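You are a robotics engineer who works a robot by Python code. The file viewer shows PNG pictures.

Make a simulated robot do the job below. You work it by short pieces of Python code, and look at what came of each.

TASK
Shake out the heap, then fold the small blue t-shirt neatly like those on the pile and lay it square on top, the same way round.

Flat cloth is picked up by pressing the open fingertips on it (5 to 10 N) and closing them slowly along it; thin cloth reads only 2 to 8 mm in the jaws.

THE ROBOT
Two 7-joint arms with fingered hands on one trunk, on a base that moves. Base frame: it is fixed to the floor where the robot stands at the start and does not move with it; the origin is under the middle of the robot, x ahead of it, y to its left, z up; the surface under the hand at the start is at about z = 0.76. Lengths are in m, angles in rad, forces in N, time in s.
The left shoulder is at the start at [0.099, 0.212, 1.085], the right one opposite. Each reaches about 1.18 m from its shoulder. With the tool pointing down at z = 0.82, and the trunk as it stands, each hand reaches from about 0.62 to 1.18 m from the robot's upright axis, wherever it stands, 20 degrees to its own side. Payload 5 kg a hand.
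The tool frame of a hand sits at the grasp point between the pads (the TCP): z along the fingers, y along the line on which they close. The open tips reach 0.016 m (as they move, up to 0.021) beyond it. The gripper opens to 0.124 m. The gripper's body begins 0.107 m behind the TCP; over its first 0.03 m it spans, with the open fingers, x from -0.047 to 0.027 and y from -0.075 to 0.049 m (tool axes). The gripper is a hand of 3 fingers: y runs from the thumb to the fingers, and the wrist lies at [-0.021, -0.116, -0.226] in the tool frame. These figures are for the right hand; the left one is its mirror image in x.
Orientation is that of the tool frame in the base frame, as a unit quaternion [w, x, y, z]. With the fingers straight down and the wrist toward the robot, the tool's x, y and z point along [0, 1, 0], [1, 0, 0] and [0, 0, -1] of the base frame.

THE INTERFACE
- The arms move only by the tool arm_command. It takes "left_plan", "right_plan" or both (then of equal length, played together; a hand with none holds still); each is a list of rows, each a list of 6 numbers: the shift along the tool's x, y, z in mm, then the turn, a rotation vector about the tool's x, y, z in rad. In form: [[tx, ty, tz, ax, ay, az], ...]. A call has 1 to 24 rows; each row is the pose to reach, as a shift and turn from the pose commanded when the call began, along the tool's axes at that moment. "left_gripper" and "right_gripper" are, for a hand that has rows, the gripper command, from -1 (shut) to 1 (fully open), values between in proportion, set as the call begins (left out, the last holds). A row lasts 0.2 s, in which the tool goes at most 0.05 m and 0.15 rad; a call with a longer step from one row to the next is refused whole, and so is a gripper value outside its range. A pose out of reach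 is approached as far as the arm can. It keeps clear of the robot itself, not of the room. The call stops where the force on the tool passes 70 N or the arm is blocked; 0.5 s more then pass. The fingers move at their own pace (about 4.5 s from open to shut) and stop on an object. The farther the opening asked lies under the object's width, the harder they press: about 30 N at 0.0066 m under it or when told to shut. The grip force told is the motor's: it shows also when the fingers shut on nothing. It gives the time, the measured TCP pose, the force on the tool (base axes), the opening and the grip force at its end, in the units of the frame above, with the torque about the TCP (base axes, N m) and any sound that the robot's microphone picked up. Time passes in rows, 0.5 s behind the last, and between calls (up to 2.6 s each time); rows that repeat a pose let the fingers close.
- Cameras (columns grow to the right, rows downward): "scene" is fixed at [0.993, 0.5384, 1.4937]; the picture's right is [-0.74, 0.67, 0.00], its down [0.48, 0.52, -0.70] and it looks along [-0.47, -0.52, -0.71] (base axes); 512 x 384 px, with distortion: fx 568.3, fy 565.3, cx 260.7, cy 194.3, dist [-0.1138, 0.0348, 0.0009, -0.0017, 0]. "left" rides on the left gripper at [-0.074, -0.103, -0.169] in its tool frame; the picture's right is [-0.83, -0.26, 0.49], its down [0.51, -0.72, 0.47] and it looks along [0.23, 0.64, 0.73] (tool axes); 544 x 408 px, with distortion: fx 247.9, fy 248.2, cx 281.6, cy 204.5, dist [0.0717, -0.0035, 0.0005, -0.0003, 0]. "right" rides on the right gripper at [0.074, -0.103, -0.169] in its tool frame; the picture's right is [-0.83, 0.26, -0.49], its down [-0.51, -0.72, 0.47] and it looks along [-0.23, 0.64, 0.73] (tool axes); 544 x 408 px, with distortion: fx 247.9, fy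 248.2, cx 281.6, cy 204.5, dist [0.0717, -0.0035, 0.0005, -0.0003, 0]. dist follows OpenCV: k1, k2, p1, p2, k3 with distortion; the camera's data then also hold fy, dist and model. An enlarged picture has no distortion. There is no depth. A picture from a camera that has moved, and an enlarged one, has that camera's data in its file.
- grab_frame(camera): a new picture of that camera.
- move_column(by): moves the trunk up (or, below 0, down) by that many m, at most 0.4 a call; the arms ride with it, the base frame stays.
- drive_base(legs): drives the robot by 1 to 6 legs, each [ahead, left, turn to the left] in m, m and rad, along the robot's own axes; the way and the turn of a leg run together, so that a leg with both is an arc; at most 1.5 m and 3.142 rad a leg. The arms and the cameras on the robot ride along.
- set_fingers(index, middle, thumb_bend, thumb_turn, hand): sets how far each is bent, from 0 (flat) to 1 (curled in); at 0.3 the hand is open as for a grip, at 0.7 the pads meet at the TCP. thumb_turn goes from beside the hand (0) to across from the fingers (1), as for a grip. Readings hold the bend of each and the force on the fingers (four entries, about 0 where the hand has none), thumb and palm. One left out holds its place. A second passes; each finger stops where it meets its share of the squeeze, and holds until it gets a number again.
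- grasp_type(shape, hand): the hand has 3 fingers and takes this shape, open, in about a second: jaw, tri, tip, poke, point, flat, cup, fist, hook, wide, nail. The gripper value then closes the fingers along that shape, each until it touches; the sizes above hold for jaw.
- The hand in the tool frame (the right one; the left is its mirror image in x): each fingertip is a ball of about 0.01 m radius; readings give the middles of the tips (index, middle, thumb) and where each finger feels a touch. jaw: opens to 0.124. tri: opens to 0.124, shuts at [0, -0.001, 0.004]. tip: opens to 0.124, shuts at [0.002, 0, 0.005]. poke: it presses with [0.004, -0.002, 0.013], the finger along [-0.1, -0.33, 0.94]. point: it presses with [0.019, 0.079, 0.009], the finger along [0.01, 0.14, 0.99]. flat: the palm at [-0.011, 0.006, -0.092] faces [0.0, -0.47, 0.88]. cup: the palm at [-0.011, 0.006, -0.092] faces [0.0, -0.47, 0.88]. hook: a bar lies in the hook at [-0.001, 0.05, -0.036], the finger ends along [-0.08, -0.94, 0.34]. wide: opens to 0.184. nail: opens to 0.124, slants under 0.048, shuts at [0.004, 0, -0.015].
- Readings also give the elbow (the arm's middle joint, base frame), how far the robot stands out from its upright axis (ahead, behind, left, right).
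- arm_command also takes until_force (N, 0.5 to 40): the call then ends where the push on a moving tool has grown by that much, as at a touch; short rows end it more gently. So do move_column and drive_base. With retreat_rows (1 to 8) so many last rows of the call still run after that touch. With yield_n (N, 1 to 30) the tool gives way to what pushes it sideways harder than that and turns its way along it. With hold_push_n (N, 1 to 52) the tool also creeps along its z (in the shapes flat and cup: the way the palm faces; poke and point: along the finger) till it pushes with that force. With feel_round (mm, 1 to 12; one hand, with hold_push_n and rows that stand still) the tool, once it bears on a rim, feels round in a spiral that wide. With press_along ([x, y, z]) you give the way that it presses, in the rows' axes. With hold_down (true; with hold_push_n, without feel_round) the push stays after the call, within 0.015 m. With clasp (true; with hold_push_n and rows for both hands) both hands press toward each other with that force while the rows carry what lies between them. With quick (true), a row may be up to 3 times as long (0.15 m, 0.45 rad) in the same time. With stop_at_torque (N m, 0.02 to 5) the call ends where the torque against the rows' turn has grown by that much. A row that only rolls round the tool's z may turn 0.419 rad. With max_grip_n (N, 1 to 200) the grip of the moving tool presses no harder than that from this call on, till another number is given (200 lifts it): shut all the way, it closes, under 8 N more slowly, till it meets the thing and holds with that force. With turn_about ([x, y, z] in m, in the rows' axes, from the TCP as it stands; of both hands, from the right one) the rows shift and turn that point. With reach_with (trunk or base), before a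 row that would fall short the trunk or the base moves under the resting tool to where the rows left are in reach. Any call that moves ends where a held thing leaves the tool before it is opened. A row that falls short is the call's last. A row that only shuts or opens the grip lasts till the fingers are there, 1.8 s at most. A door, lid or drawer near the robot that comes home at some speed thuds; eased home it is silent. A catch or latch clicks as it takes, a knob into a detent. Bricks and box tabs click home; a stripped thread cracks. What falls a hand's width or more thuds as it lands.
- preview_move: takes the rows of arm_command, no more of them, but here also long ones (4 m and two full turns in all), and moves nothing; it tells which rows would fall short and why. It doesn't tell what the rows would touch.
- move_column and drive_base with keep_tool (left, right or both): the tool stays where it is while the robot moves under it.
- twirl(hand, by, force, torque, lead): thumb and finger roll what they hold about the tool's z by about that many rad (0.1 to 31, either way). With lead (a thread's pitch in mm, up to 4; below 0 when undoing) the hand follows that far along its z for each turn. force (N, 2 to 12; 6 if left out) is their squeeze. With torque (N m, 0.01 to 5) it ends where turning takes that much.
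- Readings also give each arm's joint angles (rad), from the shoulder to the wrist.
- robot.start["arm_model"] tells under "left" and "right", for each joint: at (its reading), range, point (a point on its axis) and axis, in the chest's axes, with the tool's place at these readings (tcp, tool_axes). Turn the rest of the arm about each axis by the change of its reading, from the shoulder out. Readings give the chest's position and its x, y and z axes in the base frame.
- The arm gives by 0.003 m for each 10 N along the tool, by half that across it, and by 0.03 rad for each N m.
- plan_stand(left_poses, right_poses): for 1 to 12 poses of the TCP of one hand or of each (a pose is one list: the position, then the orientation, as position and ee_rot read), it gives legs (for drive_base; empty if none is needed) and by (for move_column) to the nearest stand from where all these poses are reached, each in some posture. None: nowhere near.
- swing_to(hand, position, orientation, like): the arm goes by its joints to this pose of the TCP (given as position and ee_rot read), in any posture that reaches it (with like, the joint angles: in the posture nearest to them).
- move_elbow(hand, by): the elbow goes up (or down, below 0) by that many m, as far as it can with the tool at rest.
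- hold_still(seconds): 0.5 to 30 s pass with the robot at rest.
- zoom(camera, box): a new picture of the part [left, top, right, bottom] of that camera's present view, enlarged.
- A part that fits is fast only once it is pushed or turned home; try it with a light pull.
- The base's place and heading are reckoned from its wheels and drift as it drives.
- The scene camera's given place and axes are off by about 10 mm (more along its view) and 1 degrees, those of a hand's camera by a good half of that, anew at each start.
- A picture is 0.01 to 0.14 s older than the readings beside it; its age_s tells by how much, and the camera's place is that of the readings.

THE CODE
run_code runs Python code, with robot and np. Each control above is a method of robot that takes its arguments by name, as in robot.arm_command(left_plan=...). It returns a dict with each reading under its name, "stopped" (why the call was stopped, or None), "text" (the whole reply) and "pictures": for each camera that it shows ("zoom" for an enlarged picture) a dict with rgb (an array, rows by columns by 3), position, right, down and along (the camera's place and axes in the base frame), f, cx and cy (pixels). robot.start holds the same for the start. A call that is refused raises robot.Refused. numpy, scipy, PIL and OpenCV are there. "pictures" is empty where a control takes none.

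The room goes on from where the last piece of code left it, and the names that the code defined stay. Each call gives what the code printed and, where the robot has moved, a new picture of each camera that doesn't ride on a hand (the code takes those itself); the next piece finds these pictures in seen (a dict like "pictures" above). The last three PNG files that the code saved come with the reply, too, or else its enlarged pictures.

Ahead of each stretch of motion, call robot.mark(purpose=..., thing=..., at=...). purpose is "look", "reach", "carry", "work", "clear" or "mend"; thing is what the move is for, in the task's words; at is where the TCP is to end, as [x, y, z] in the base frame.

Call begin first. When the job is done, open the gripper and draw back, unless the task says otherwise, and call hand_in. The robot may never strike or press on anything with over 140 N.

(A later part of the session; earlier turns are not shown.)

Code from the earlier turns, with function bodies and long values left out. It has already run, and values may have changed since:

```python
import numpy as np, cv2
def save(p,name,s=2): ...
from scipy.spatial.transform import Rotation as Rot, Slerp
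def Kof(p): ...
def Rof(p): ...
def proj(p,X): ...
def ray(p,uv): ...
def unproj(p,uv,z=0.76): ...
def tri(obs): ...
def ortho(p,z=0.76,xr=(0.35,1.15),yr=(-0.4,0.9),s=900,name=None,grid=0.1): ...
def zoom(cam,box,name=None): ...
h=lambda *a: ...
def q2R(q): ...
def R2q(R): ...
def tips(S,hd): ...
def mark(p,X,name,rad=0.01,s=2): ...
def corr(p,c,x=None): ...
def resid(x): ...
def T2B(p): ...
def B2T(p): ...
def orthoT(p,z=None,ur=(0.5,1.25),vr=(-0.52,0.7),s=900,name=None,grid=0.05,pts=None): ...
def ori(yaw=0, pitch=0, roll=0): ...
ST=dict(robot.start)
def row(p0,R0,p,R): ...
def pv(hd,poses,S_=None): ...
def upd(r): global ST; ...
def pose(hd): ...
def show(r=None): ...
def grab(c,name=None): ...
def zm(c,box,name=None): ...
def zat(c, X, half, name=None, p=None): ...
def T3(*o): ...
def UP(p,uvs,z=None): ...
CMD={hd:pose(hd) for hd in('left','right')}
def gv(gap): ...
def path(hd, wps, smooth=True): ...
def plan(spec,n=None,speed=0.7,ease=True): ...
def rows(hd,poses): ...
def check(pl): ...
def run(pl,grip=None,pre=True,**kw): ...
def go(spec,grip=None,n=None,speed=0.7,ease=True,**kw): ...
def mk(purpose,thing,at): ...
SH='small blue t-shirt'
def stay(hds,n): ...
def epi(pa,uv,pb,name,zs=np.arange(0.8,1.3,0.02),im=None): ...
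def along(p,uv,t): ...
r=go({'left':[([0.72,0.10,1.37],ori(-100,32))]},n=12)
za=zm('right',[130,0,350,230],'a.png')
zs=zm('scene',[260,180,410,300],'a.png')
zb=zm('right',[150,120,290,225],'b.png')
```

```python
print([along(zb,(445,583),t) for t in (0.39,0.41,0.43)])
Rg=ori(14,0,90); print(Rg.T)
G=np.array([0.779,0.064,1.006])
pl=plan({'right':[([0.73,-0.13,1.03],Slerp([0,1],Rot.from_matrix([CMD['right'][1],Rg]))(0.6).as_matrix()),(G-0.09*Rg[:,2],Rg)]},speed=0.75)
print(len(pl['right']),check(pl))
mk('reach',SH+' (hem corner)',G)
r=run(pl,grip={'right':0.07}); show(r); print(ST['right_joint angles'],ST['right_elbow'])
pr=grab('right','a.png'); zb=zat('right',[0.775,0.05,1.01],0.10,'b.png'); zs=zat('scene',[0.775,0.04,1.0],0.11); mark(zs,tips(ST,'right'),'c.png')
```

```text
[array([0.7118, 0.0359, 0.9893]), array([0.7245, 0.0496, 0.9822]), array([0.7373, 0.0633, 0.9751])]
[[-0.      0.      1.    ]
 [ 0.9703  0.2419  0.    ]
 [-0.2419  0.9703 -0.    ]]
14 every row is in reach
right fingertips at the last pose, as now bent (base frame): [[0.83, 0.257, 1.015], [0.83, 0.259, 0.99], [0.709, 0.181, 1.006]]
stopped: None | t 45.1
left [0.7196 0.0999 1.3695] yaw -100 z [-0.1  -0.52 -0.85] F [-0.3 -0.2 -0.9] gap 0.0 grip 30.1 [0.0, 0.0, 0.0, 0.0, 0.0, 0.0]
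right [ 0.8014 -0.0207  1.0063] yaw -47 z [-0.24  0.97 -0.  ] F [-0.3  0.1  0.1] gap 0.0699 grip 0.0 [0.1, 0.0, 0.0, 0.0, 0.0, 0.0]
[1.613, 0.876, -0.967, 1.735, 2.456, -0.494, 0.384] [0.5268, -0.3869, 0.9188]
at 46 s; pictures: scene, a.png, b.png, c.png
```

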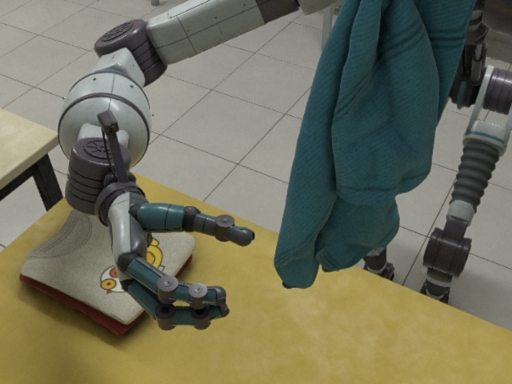

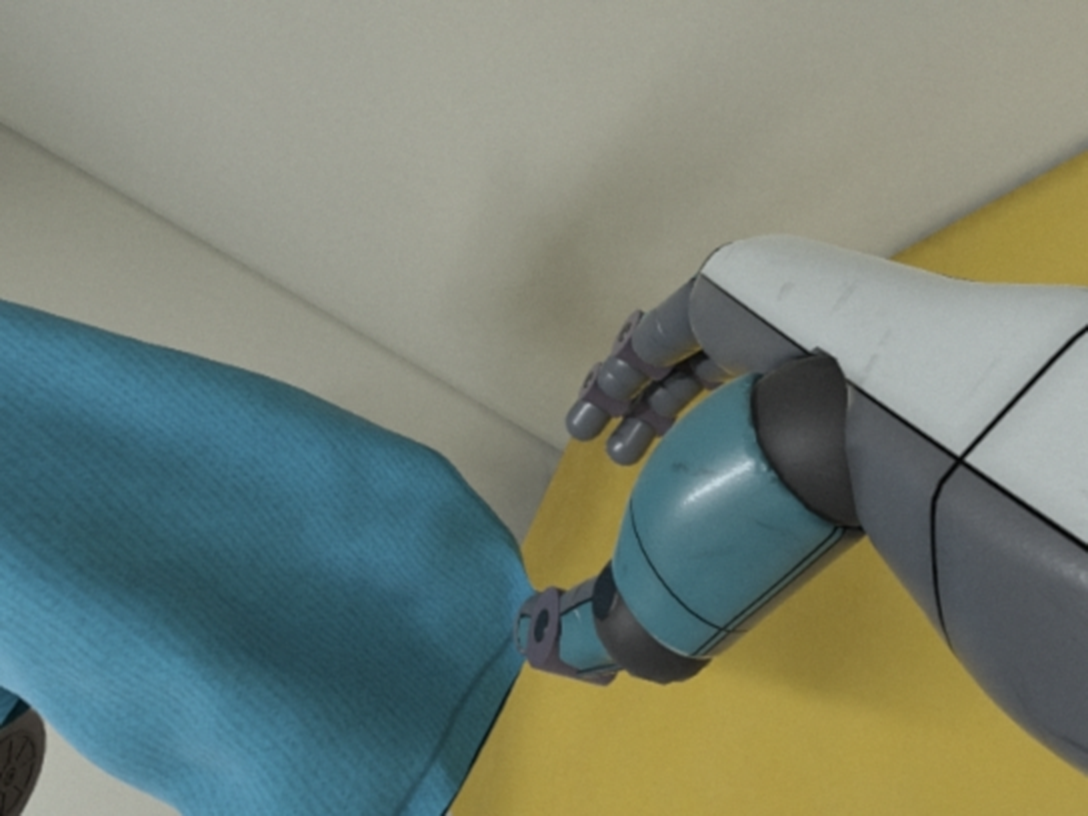

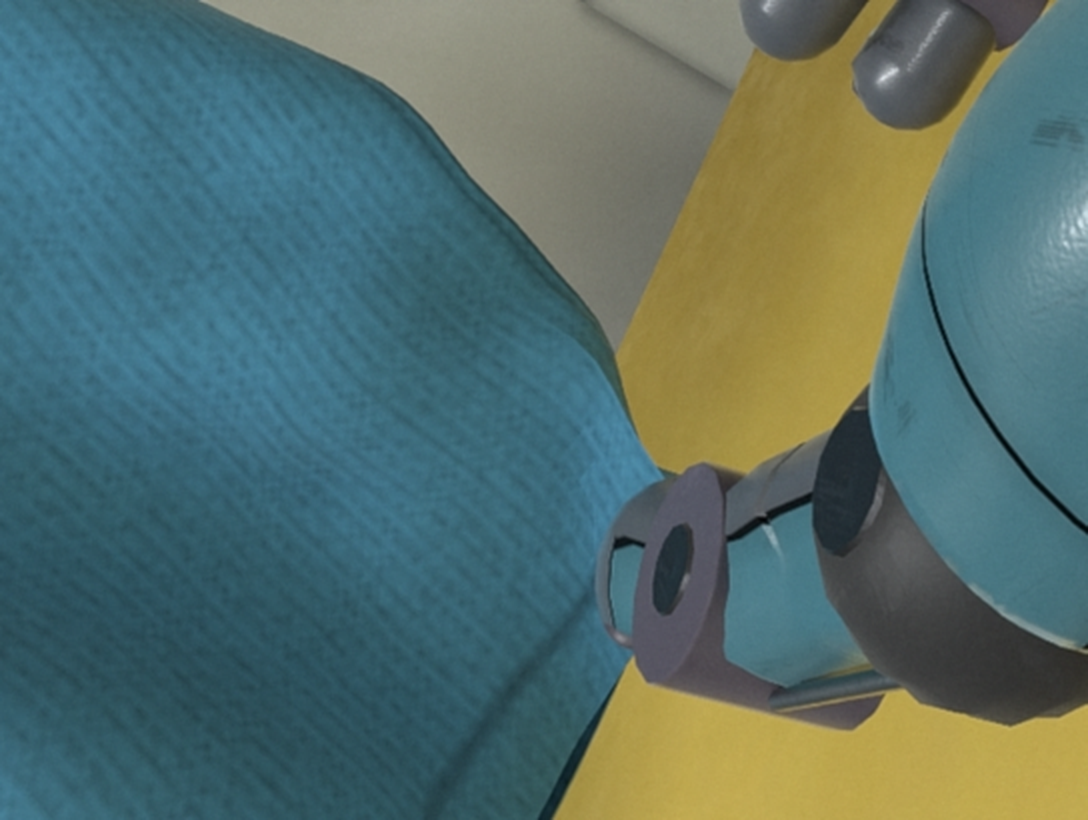

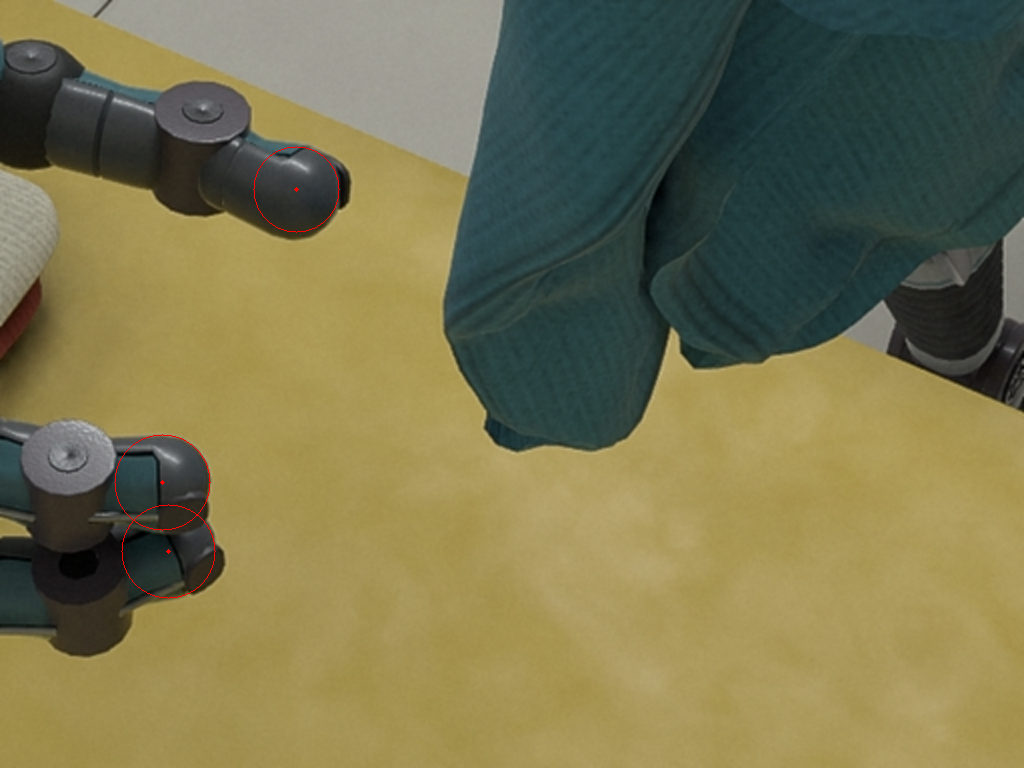

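```python
Rg=ori(27,0,90); G=np.array([0.775,0.062,1.003])
r=go({'right':[(G-0.05*Rg[:,2],ori(24,0,90)),(G,Rg)]},n=7); show(r)
zb=zat('right',G,0.08,'b.png'); zs=zat('scene',G,0.09,'c.png')
```

```text
stopped: None | t 47.5
left [0.7198 0.1    1.3694] yaw -100 z [-0.1  -0.52 -0.85] F [ 0.2 -0.2 -1.5] gap 0.0 grip 29.5 [0.0, 0.1, 0.0, 0.1, 0.1, 0.1]
right [0.7752 0.0647 1.0032] yaw -130 z [-0.45  0.89  0.  ] F [0.2 0.3 0.1] gap 0.0699 grip 0.1 [0.0, 0.0, 0.0, 0.0, 0.1, 0.0]
at 48 s; pictures: scene, b.png, c.png
```

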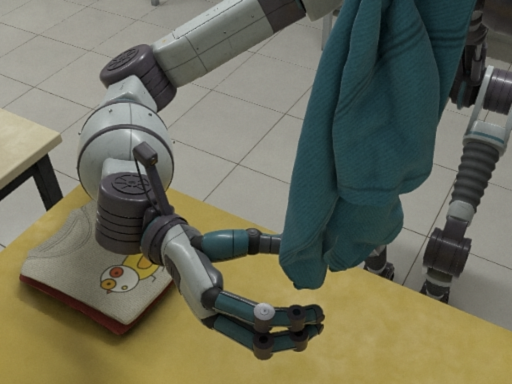

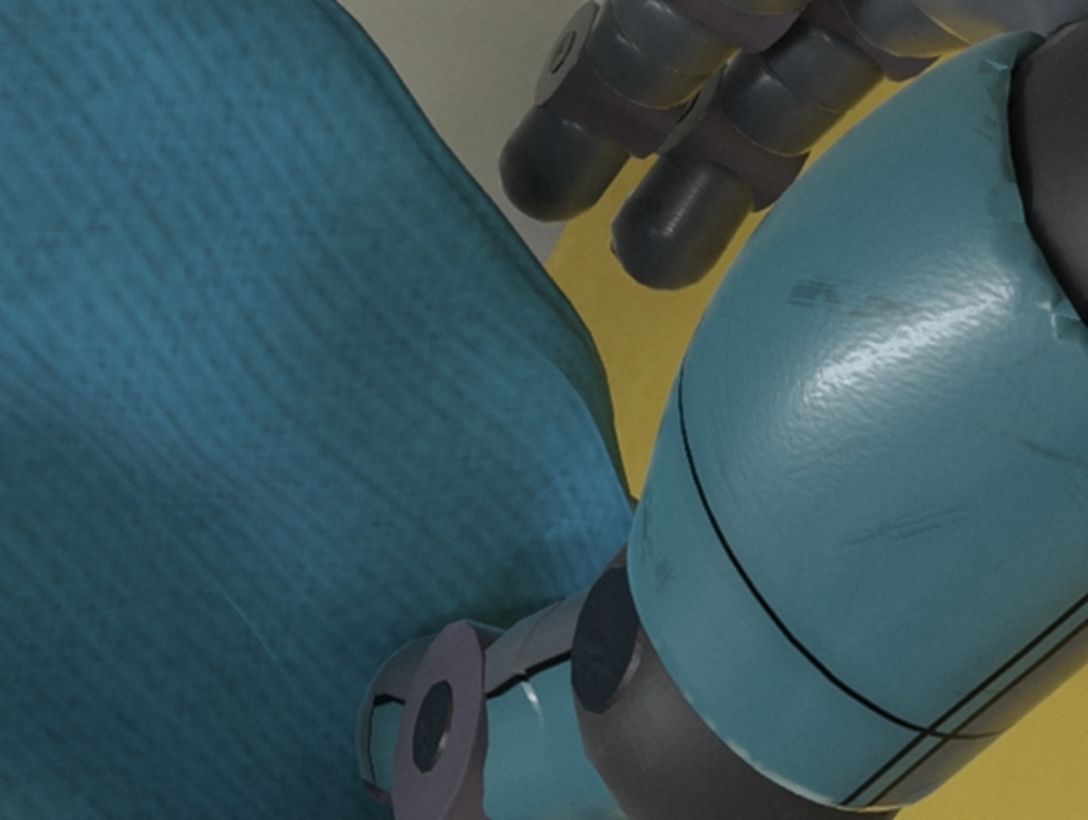

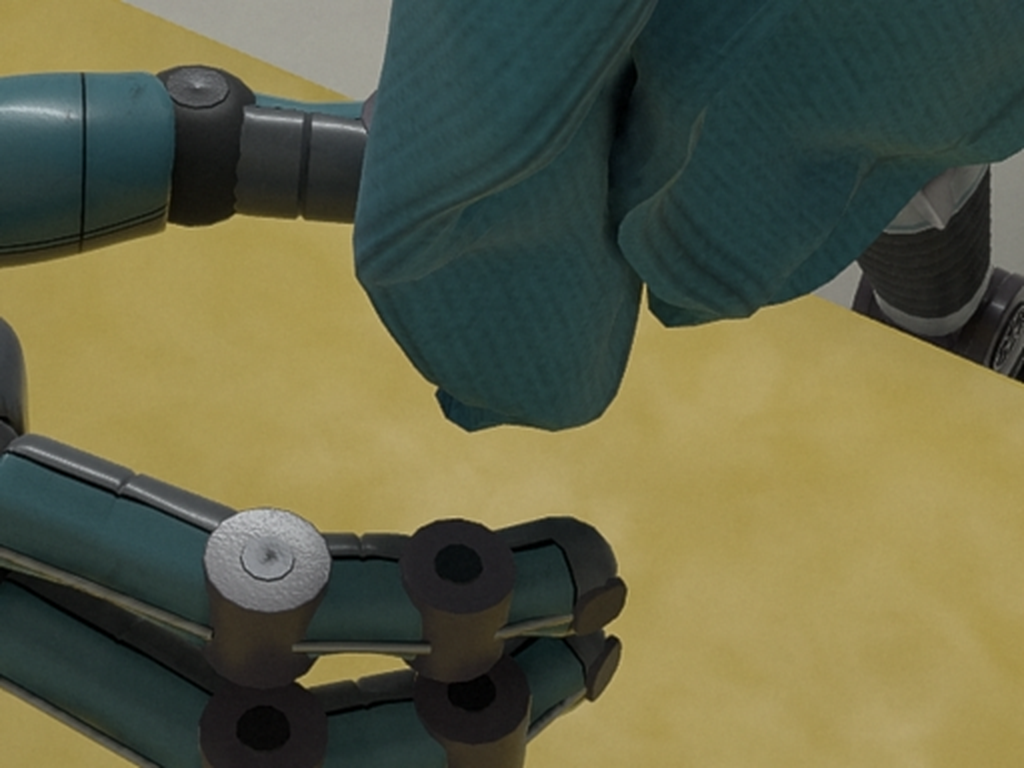

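```python
p0,R0=CMD['right']
pl={'right':[(p0+R0[:,2]*0.006*min(1,(i+1)/11),R0) for i in range(14)]}
r=run(pl,grip={'right':0},pre=False); show(r)
zb=zat('right',G,0.08,'b.png'); zs=zat('scene',G,0.09,'c.png')
```

```text
stopped: None | t 54.8
left [0.72   0.1001 1.3693] yaw -100 z [-0.1  -0.52 -0.85] F [ 0.1  0.3 -1.5] gap 0.0 grip 29.7 [0.0, 0.0, 0.0, 0.0, 0.1, 0.0]
right [0.7723 0.0705 1.0031] yaw -130 z [-0.45  0.89  0.  ] F [0.1 0.3 0. ] gap 0.0 grip 29.6 [0.1, 0.0, 0.0, 0.1, 0.0, 0.1]
at 55 s; pictures: scene, b.png, c.png
```

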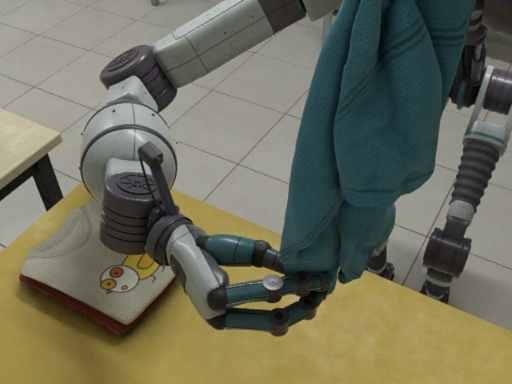

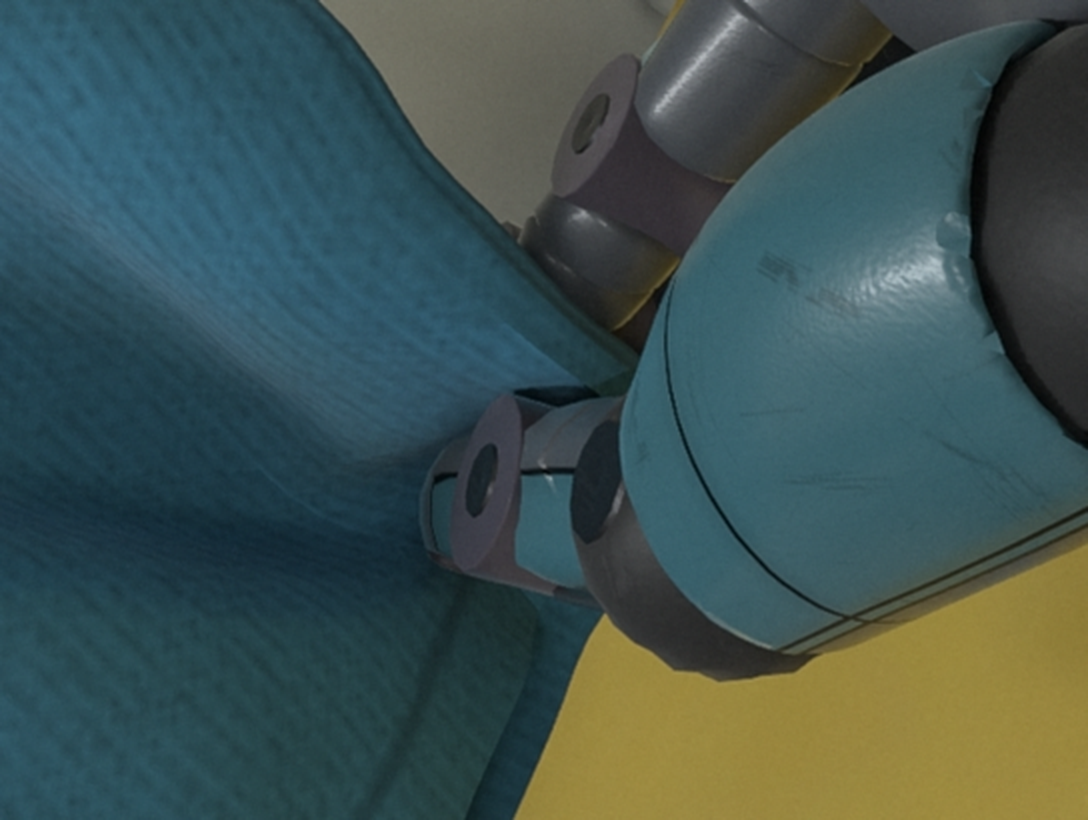

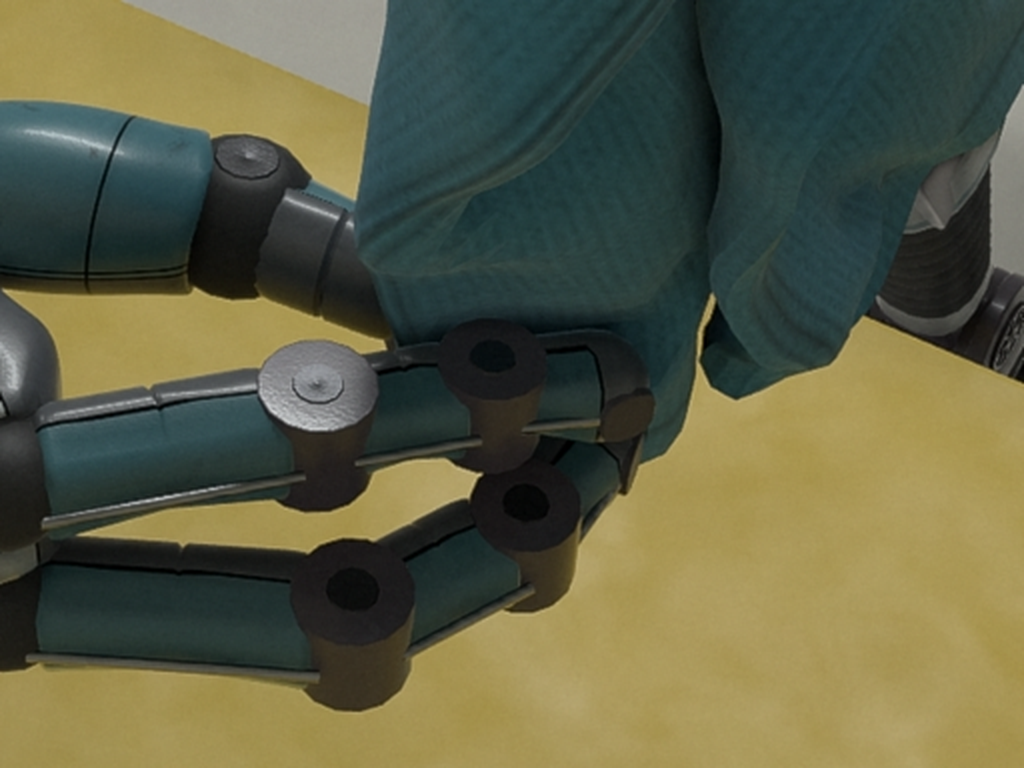

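```python
mk('carry',SH+' (hem corner)',[0.72,0.06,1.35])
pl=plan({'left':[([0.73,0.25,1.29],ori(-85,32)),([0.71,0.30,1.16],ori(-65,30))],
         'right':[([0.755,0.055,1.14],ori(20,5,72)),([0.72,0.06,1.35],ori(10,15,45))]},n=16)
print([round(float(np.linalg.norm(a[0]-b[0])),3) for a,b in zip(pl['left'],pl['right'])])
r=run(pl); show(r)
pL=grab('left','a.png'); pr=grab('right','b.png')
```

```text
[0.361, 0.341, 0.318, 0.298, 0.281, 0.265, 0.25, 0.237, 0.228, 0.225, 0.229, 0.239, 0.255, 0.276, 0.295, 0.306]
stopped: None | t 58.3
left [0.7092 0.2997 1.1597] yaw -65 z [ 0.21 -0.46 -0.86] F [ 0.1 -0.3 -0.6] gap 0.0 grip 30.2 [0.0, 0.0, 0.0, 0.0, 0.0, 0.0]
right [0.7195 0.0637 1.3502] yaw 25 z [ 0.06  0.73 -0.69] F [-0.2  0.4 -0.3] gap 0.0 grip 30.5 [0.1, 0.0, 0.0, 0.1, 0.1, 0.0]
at 59 s; pictures: scene, a.png, b.png
```

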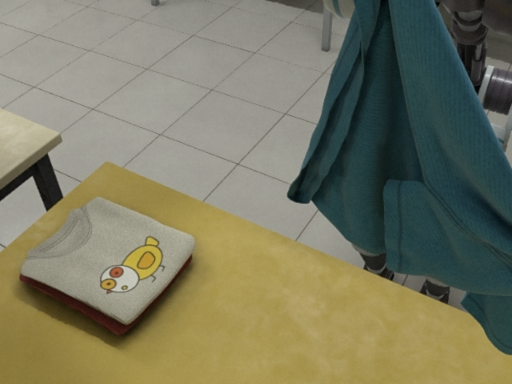

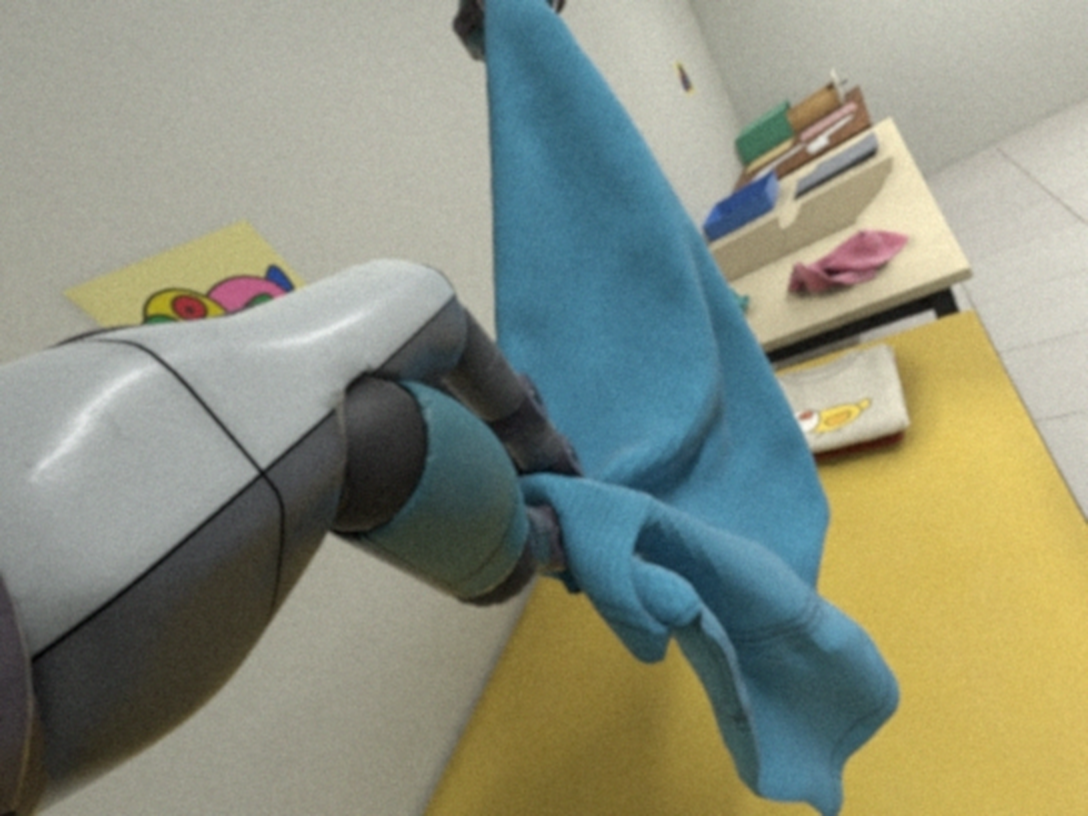

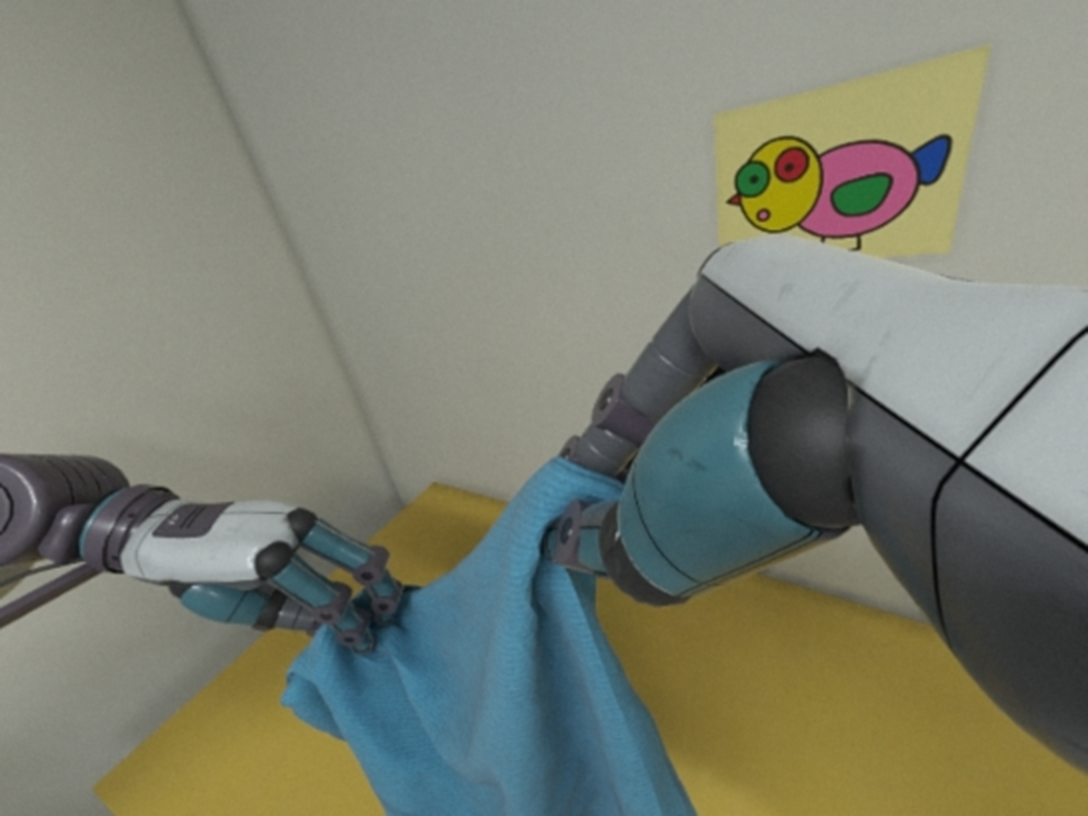

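```python
mk('clear',SH+' (collar)',[0.69,0.33,1.19])
p0,R0=CMD['left']
pl=plan({'left':[([0.69,0.33,1.19],ori(-60,30,-10))]},n=6)
pl['left']=[(p0,R0)]*5+pl['left']
r=run(pl,grip={'left':0.07}); show(r)
pL=grab('left','a.png'); pr=grab('right','b.png'); zs=zm('scene',[230,0,512,384],'c.png')
```

```text
stopped: None | t 62.5
left [0.6897 0.3306 1.1895] yaw -65 z [ 0.1  -0.52 -0.85] F [ 0.3 -0.2 -0.3] gap 0.0695 grip 0.0 [0.1, 0.0, 0.0, 0.0, 0.1, 0.0]
right [0.7198 0.0633 1.3497] yaw 25 z [ 0.06  0.73 -0.69] F [-0.1  0.3 -0.6] gap 0.0 grip 29.6 [0.1, 0.0, 0.1, 0.1, 0.1, 0.1]
at 64 s; pictures: scene, a.png, b.png, c.png
```

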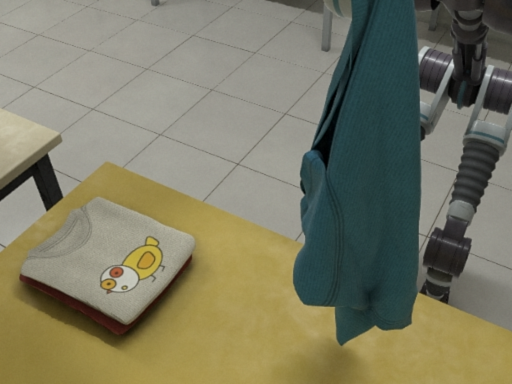

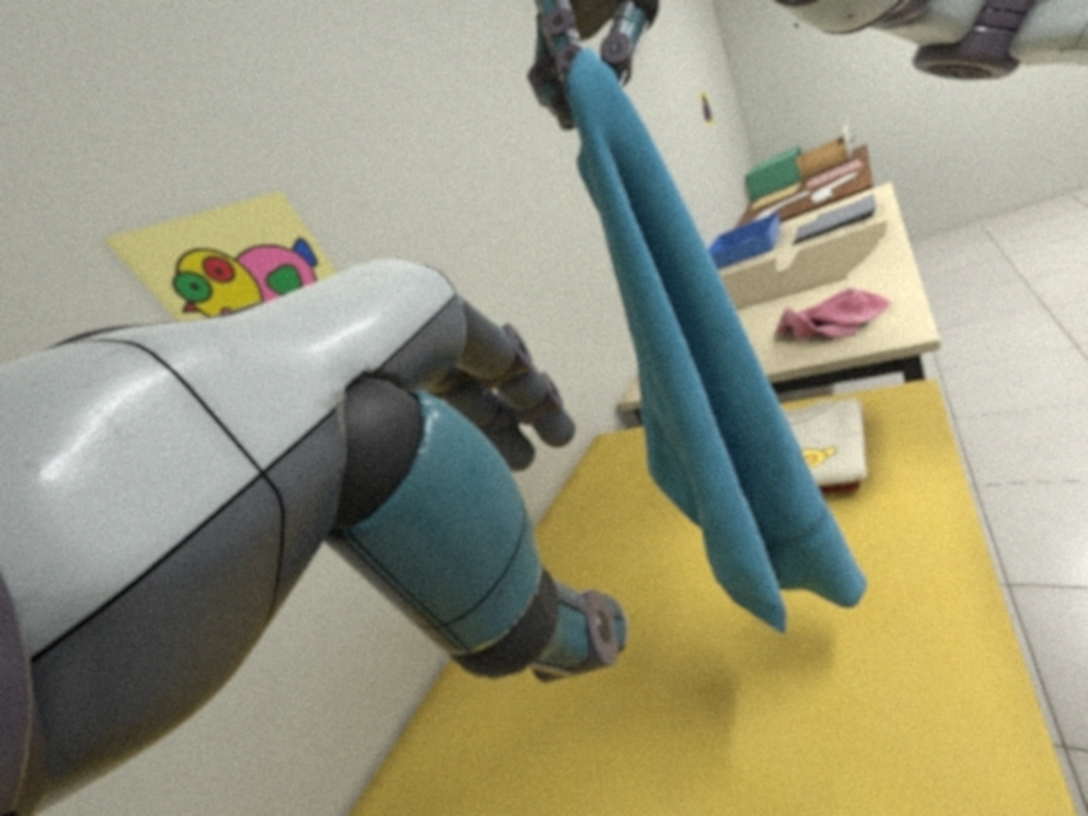

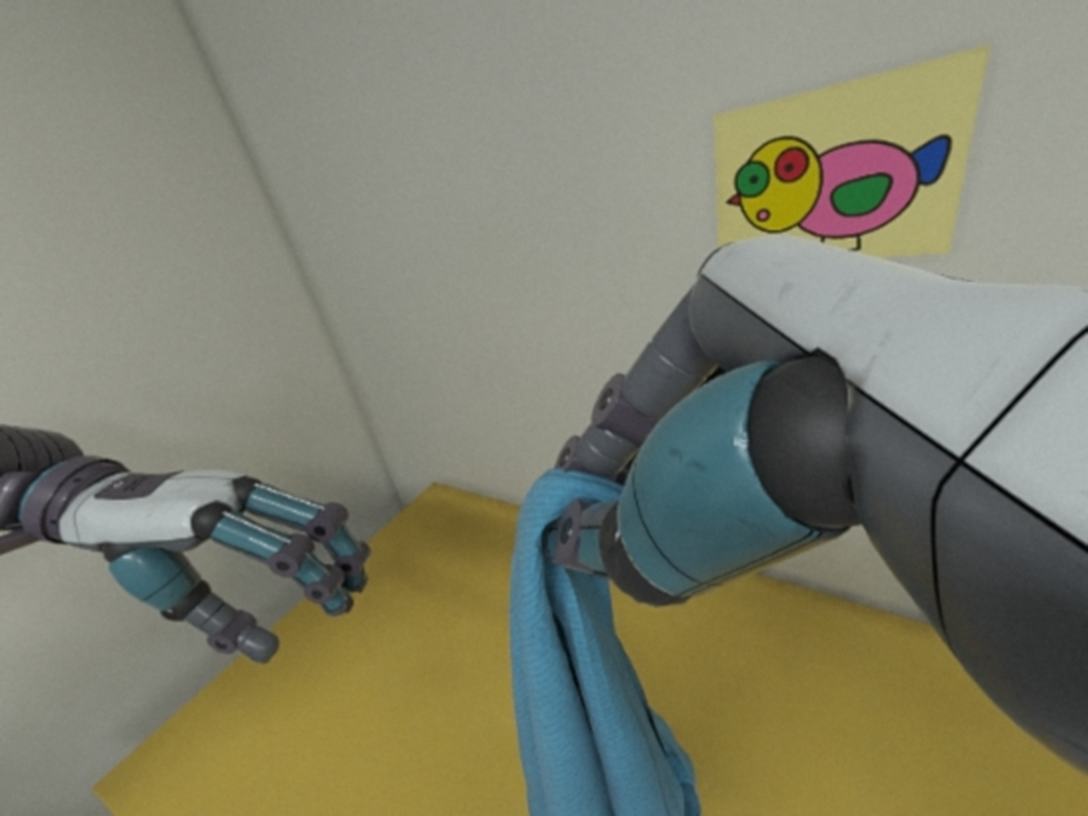

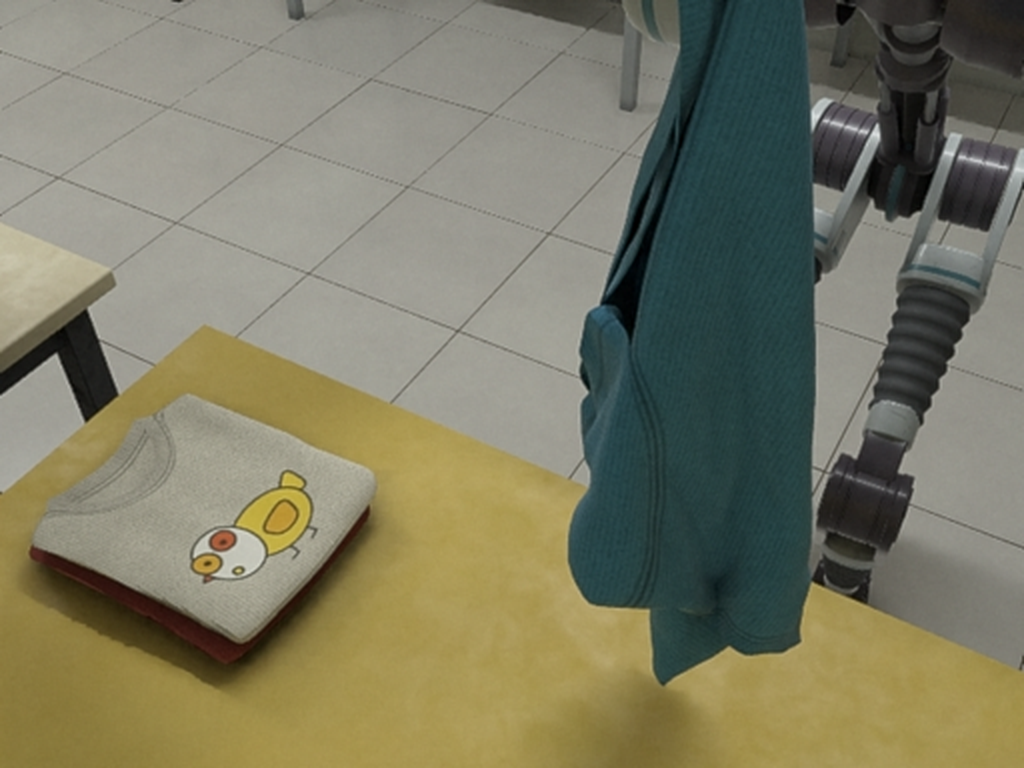

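```python
def zx(az,el,psi):
    # tool z at azimuth az, elevation el; psi=0: x is up-most; psi>0 turns about +z
    az,el=np.radians([az,el]); z=np.array([np.cos(az)*np.cos(el),np.sin(az)*np.cos(el),np.sin(el)])
    x=np.array([-np.cos(az)*np.sin(el),-np.sin(az)*np.sin(el),np.cos(el)]); y=np.cross(z,x)
    return np.array([x,y,z]).T@Rot.from_euler('z',psi,degrees=True).as_matrix()
print(CMD['right'][1].T, ST['right_joint angles'])
def ok(hd,wps):
    tx=check(plan({hd:wps},n=16,ease=False)); return 'ok' if tx.startswith('every') else tx[:200]
for az,el in ((90,-30),(70,-20),(50,-20),(90,0),(60,0)):
    for psi in (60,90,120):
        print(az,el,psi,ok('right',[([0.75,0.06,1.35],zx(az,el,psi))])[:130])
```

```text
[[-0.303   0.6646  0.683 ]
 [ 0.9513  0.1677  0.2588]
 [ 0.0574  0.7281 -0.683 ]] [2.655, 0.777, -1.318, 1.82, 1.651, -0.911, 1.241]
90 -30 60 ok
90 -30 90 ok
90 -30 120 ok
70 -20 60 ok
70 -20 90 ok
70 -20 120 right hand would fall short: row 16 (row 16: joint 1, 7 at its end (1 is at the shoulder); short by 0.001 m and 0.122 rad; another
50 -20 60 right hand would fall short: row 16 (row 16: joint 6, 7 at its end (1 is at the shoulder); short by 0.001 m and 0.087 rad; another
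50 -20 90 right hand would fall short: row 14, 15, 16 (row 14: joint 1, 7 at its end (1 is at the shoulder); short by 0.001 m and 0.157 rad;
50 -20 120 right hand would fall short: row 13, 14, 15, 16 (row 13: joint 1, 7 at its end (1 is at the shoulder); short by 0.001 m and 0.209 
90 0 60 ok
90 0 90 ok
90 0 120 ok
60 0 60 ok
60 0 90 right hand would fall short: row 16 (row 16: joint 1, 7 at its end (1 is at the shoulder); short by 0.001 m and 0.14 rad; another 
60 0 120 right hand would fall short: row 16 (row 16: joint 1, 7 at its end (1 is at the shoulder); short by 0.001 m and 0.14 rad; another
at 66 s; pictures: scene
```

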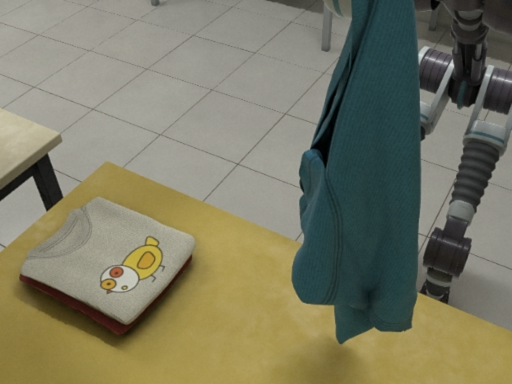

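```python
for psi,az in ((90,90),(75,80),(60,75),(45,70)):
    w=[([0.75,0.06,1.35],zx(90,-30,110)),([0.75,0.0,1.3],zx(az,-25,psi)),([1.02,0.0,1.2],zx(az,-20,psi)),([0.85,0.0,1.0],zx(az,-35,psi)),([0.64,0.0,0.785],zx(az,-55,psi))]
    tx=check(plan({'right':w},n=24,ease=False)); print(psi,az,tx[:260],'\n')
```

```text
90 90 right hand would fall short: row 16 (row 16: the arm is stretched; short by 0.029 m and 0.017 rad; another posture of the arm reaches the last pose; with reach_with the robot looks for a place from which the rows are in reach)
right fingertips at the last pose 

75 80 every row is in reach
right fingertips at the last pose, as now bent (base frame): [[0.619, 0.194, 0.78], [0.598, 0.186, 0.778], [0.605, 0.202, 0.788]] 

60 75 every row is in reach
right fingertips at the last pose, as now bent (base frame): [[0.62, 0.195, 0.781], [0.6, 0.185, 0.776], [0.604, 0.201, 0.787]] 

45 70 every row is in reach
right fingertips at the last pose, as now bent (base frame): [[0.62, 0.196, 0.783], [0.602, 0.184, 0.775], [0.602, 0.2, 0.786]]
at 66 s; pictures: scene
```

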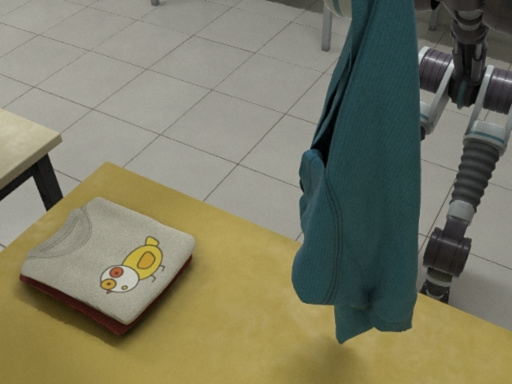

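```python
mk('carry',SH,[0.76,0.06,1.36])
r=go({'right':[([0.76,0.06,1.36],zx(88,-30,112))]},n=20); show(r); print(ST['right_joint angles'],ST['right_elbow'])
pL=grab('left','a.png'); pr=grab('right','b.png'); zs=zm('scene',[230,0,512,384],'c.png')
```

```text
stopped: None | t 70.4
left [0.69   0.3302 1.1893] yaw -65 z [ 0.1  -0.52 -0.85] F [ 0.1 -0.3 -0.3] gap 0.0695 grip 0.0 [0.0, 0.0, 0.0, 0.0, 0.0, 0.0]
right [0.7607 0.0628 1.3595] yaw -103 z [ 0.03  0.86 -0.5 ] F [ 0.   0.4 -0.6] gap 0.0 grip 30.0 [0.0, 0.0, 0.1, 0.0, 0.1, 0.1]
[2.733, 0.356, -1.361, 1.028, 2.335, -1.937, 2.892] [0.5699, -0.1501, 1.3239]
at 72 s; pictures: scene, a.png, b.png, c.png
```

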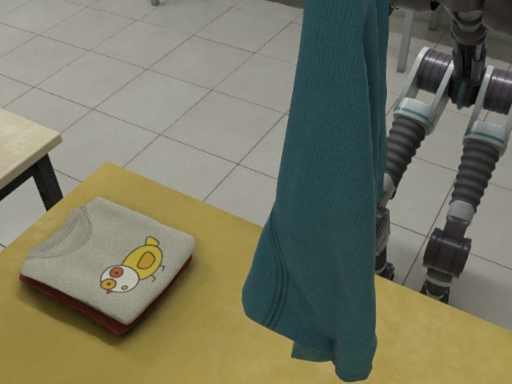

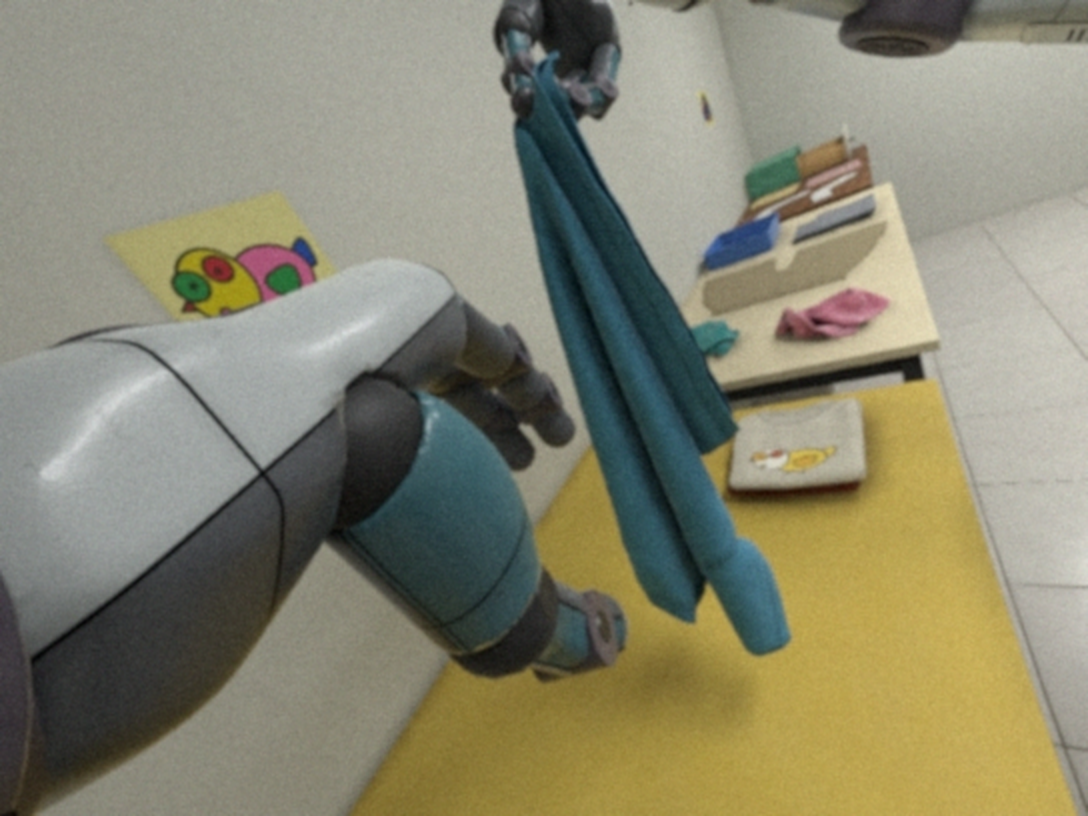

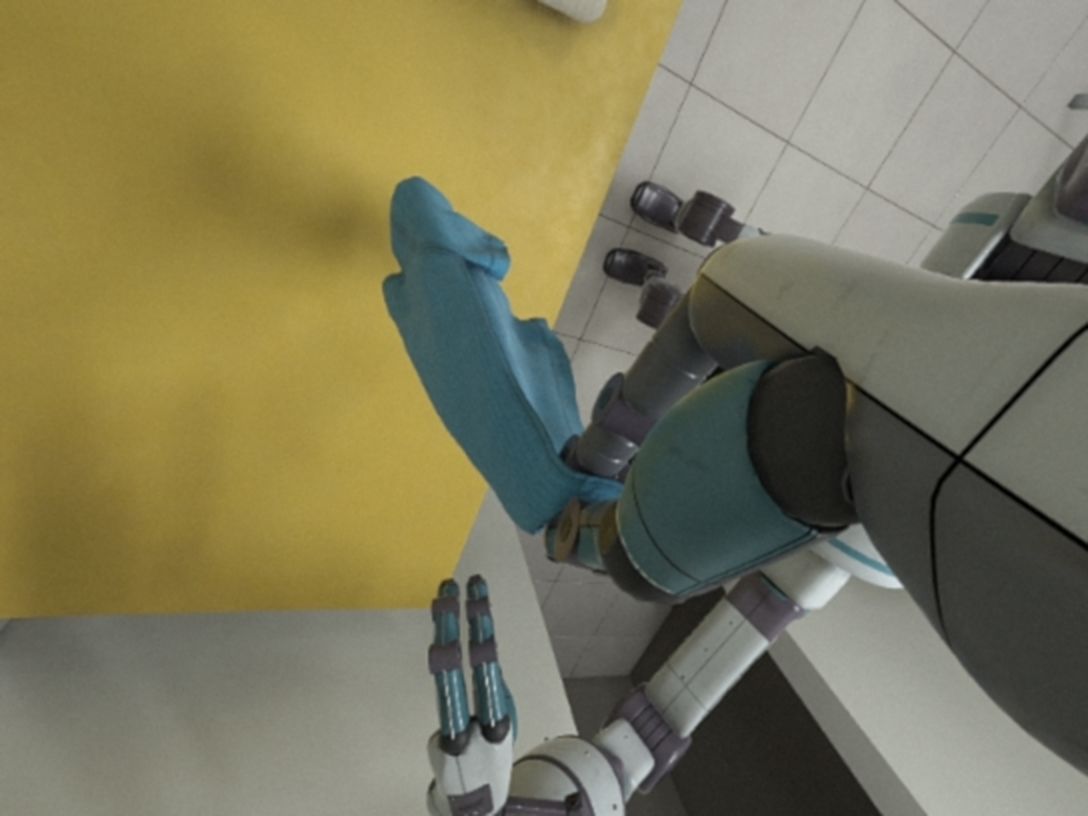

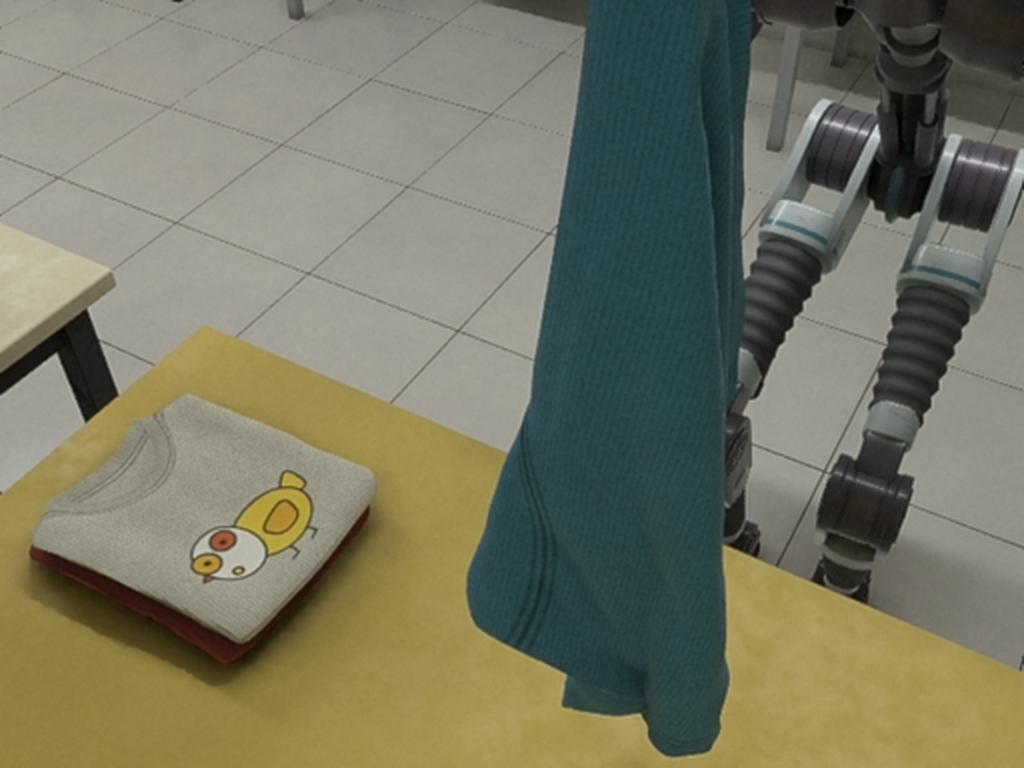

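```python
zl=zm('left',[310,160,410,250],'a.png'); zr=zm('right',[225,115,315,205],'b.png'); zl2=zm('left',[240,0,400,160],'c.png')
```

```text
at 73 s; pictures: a.png, b.png, c.png
```

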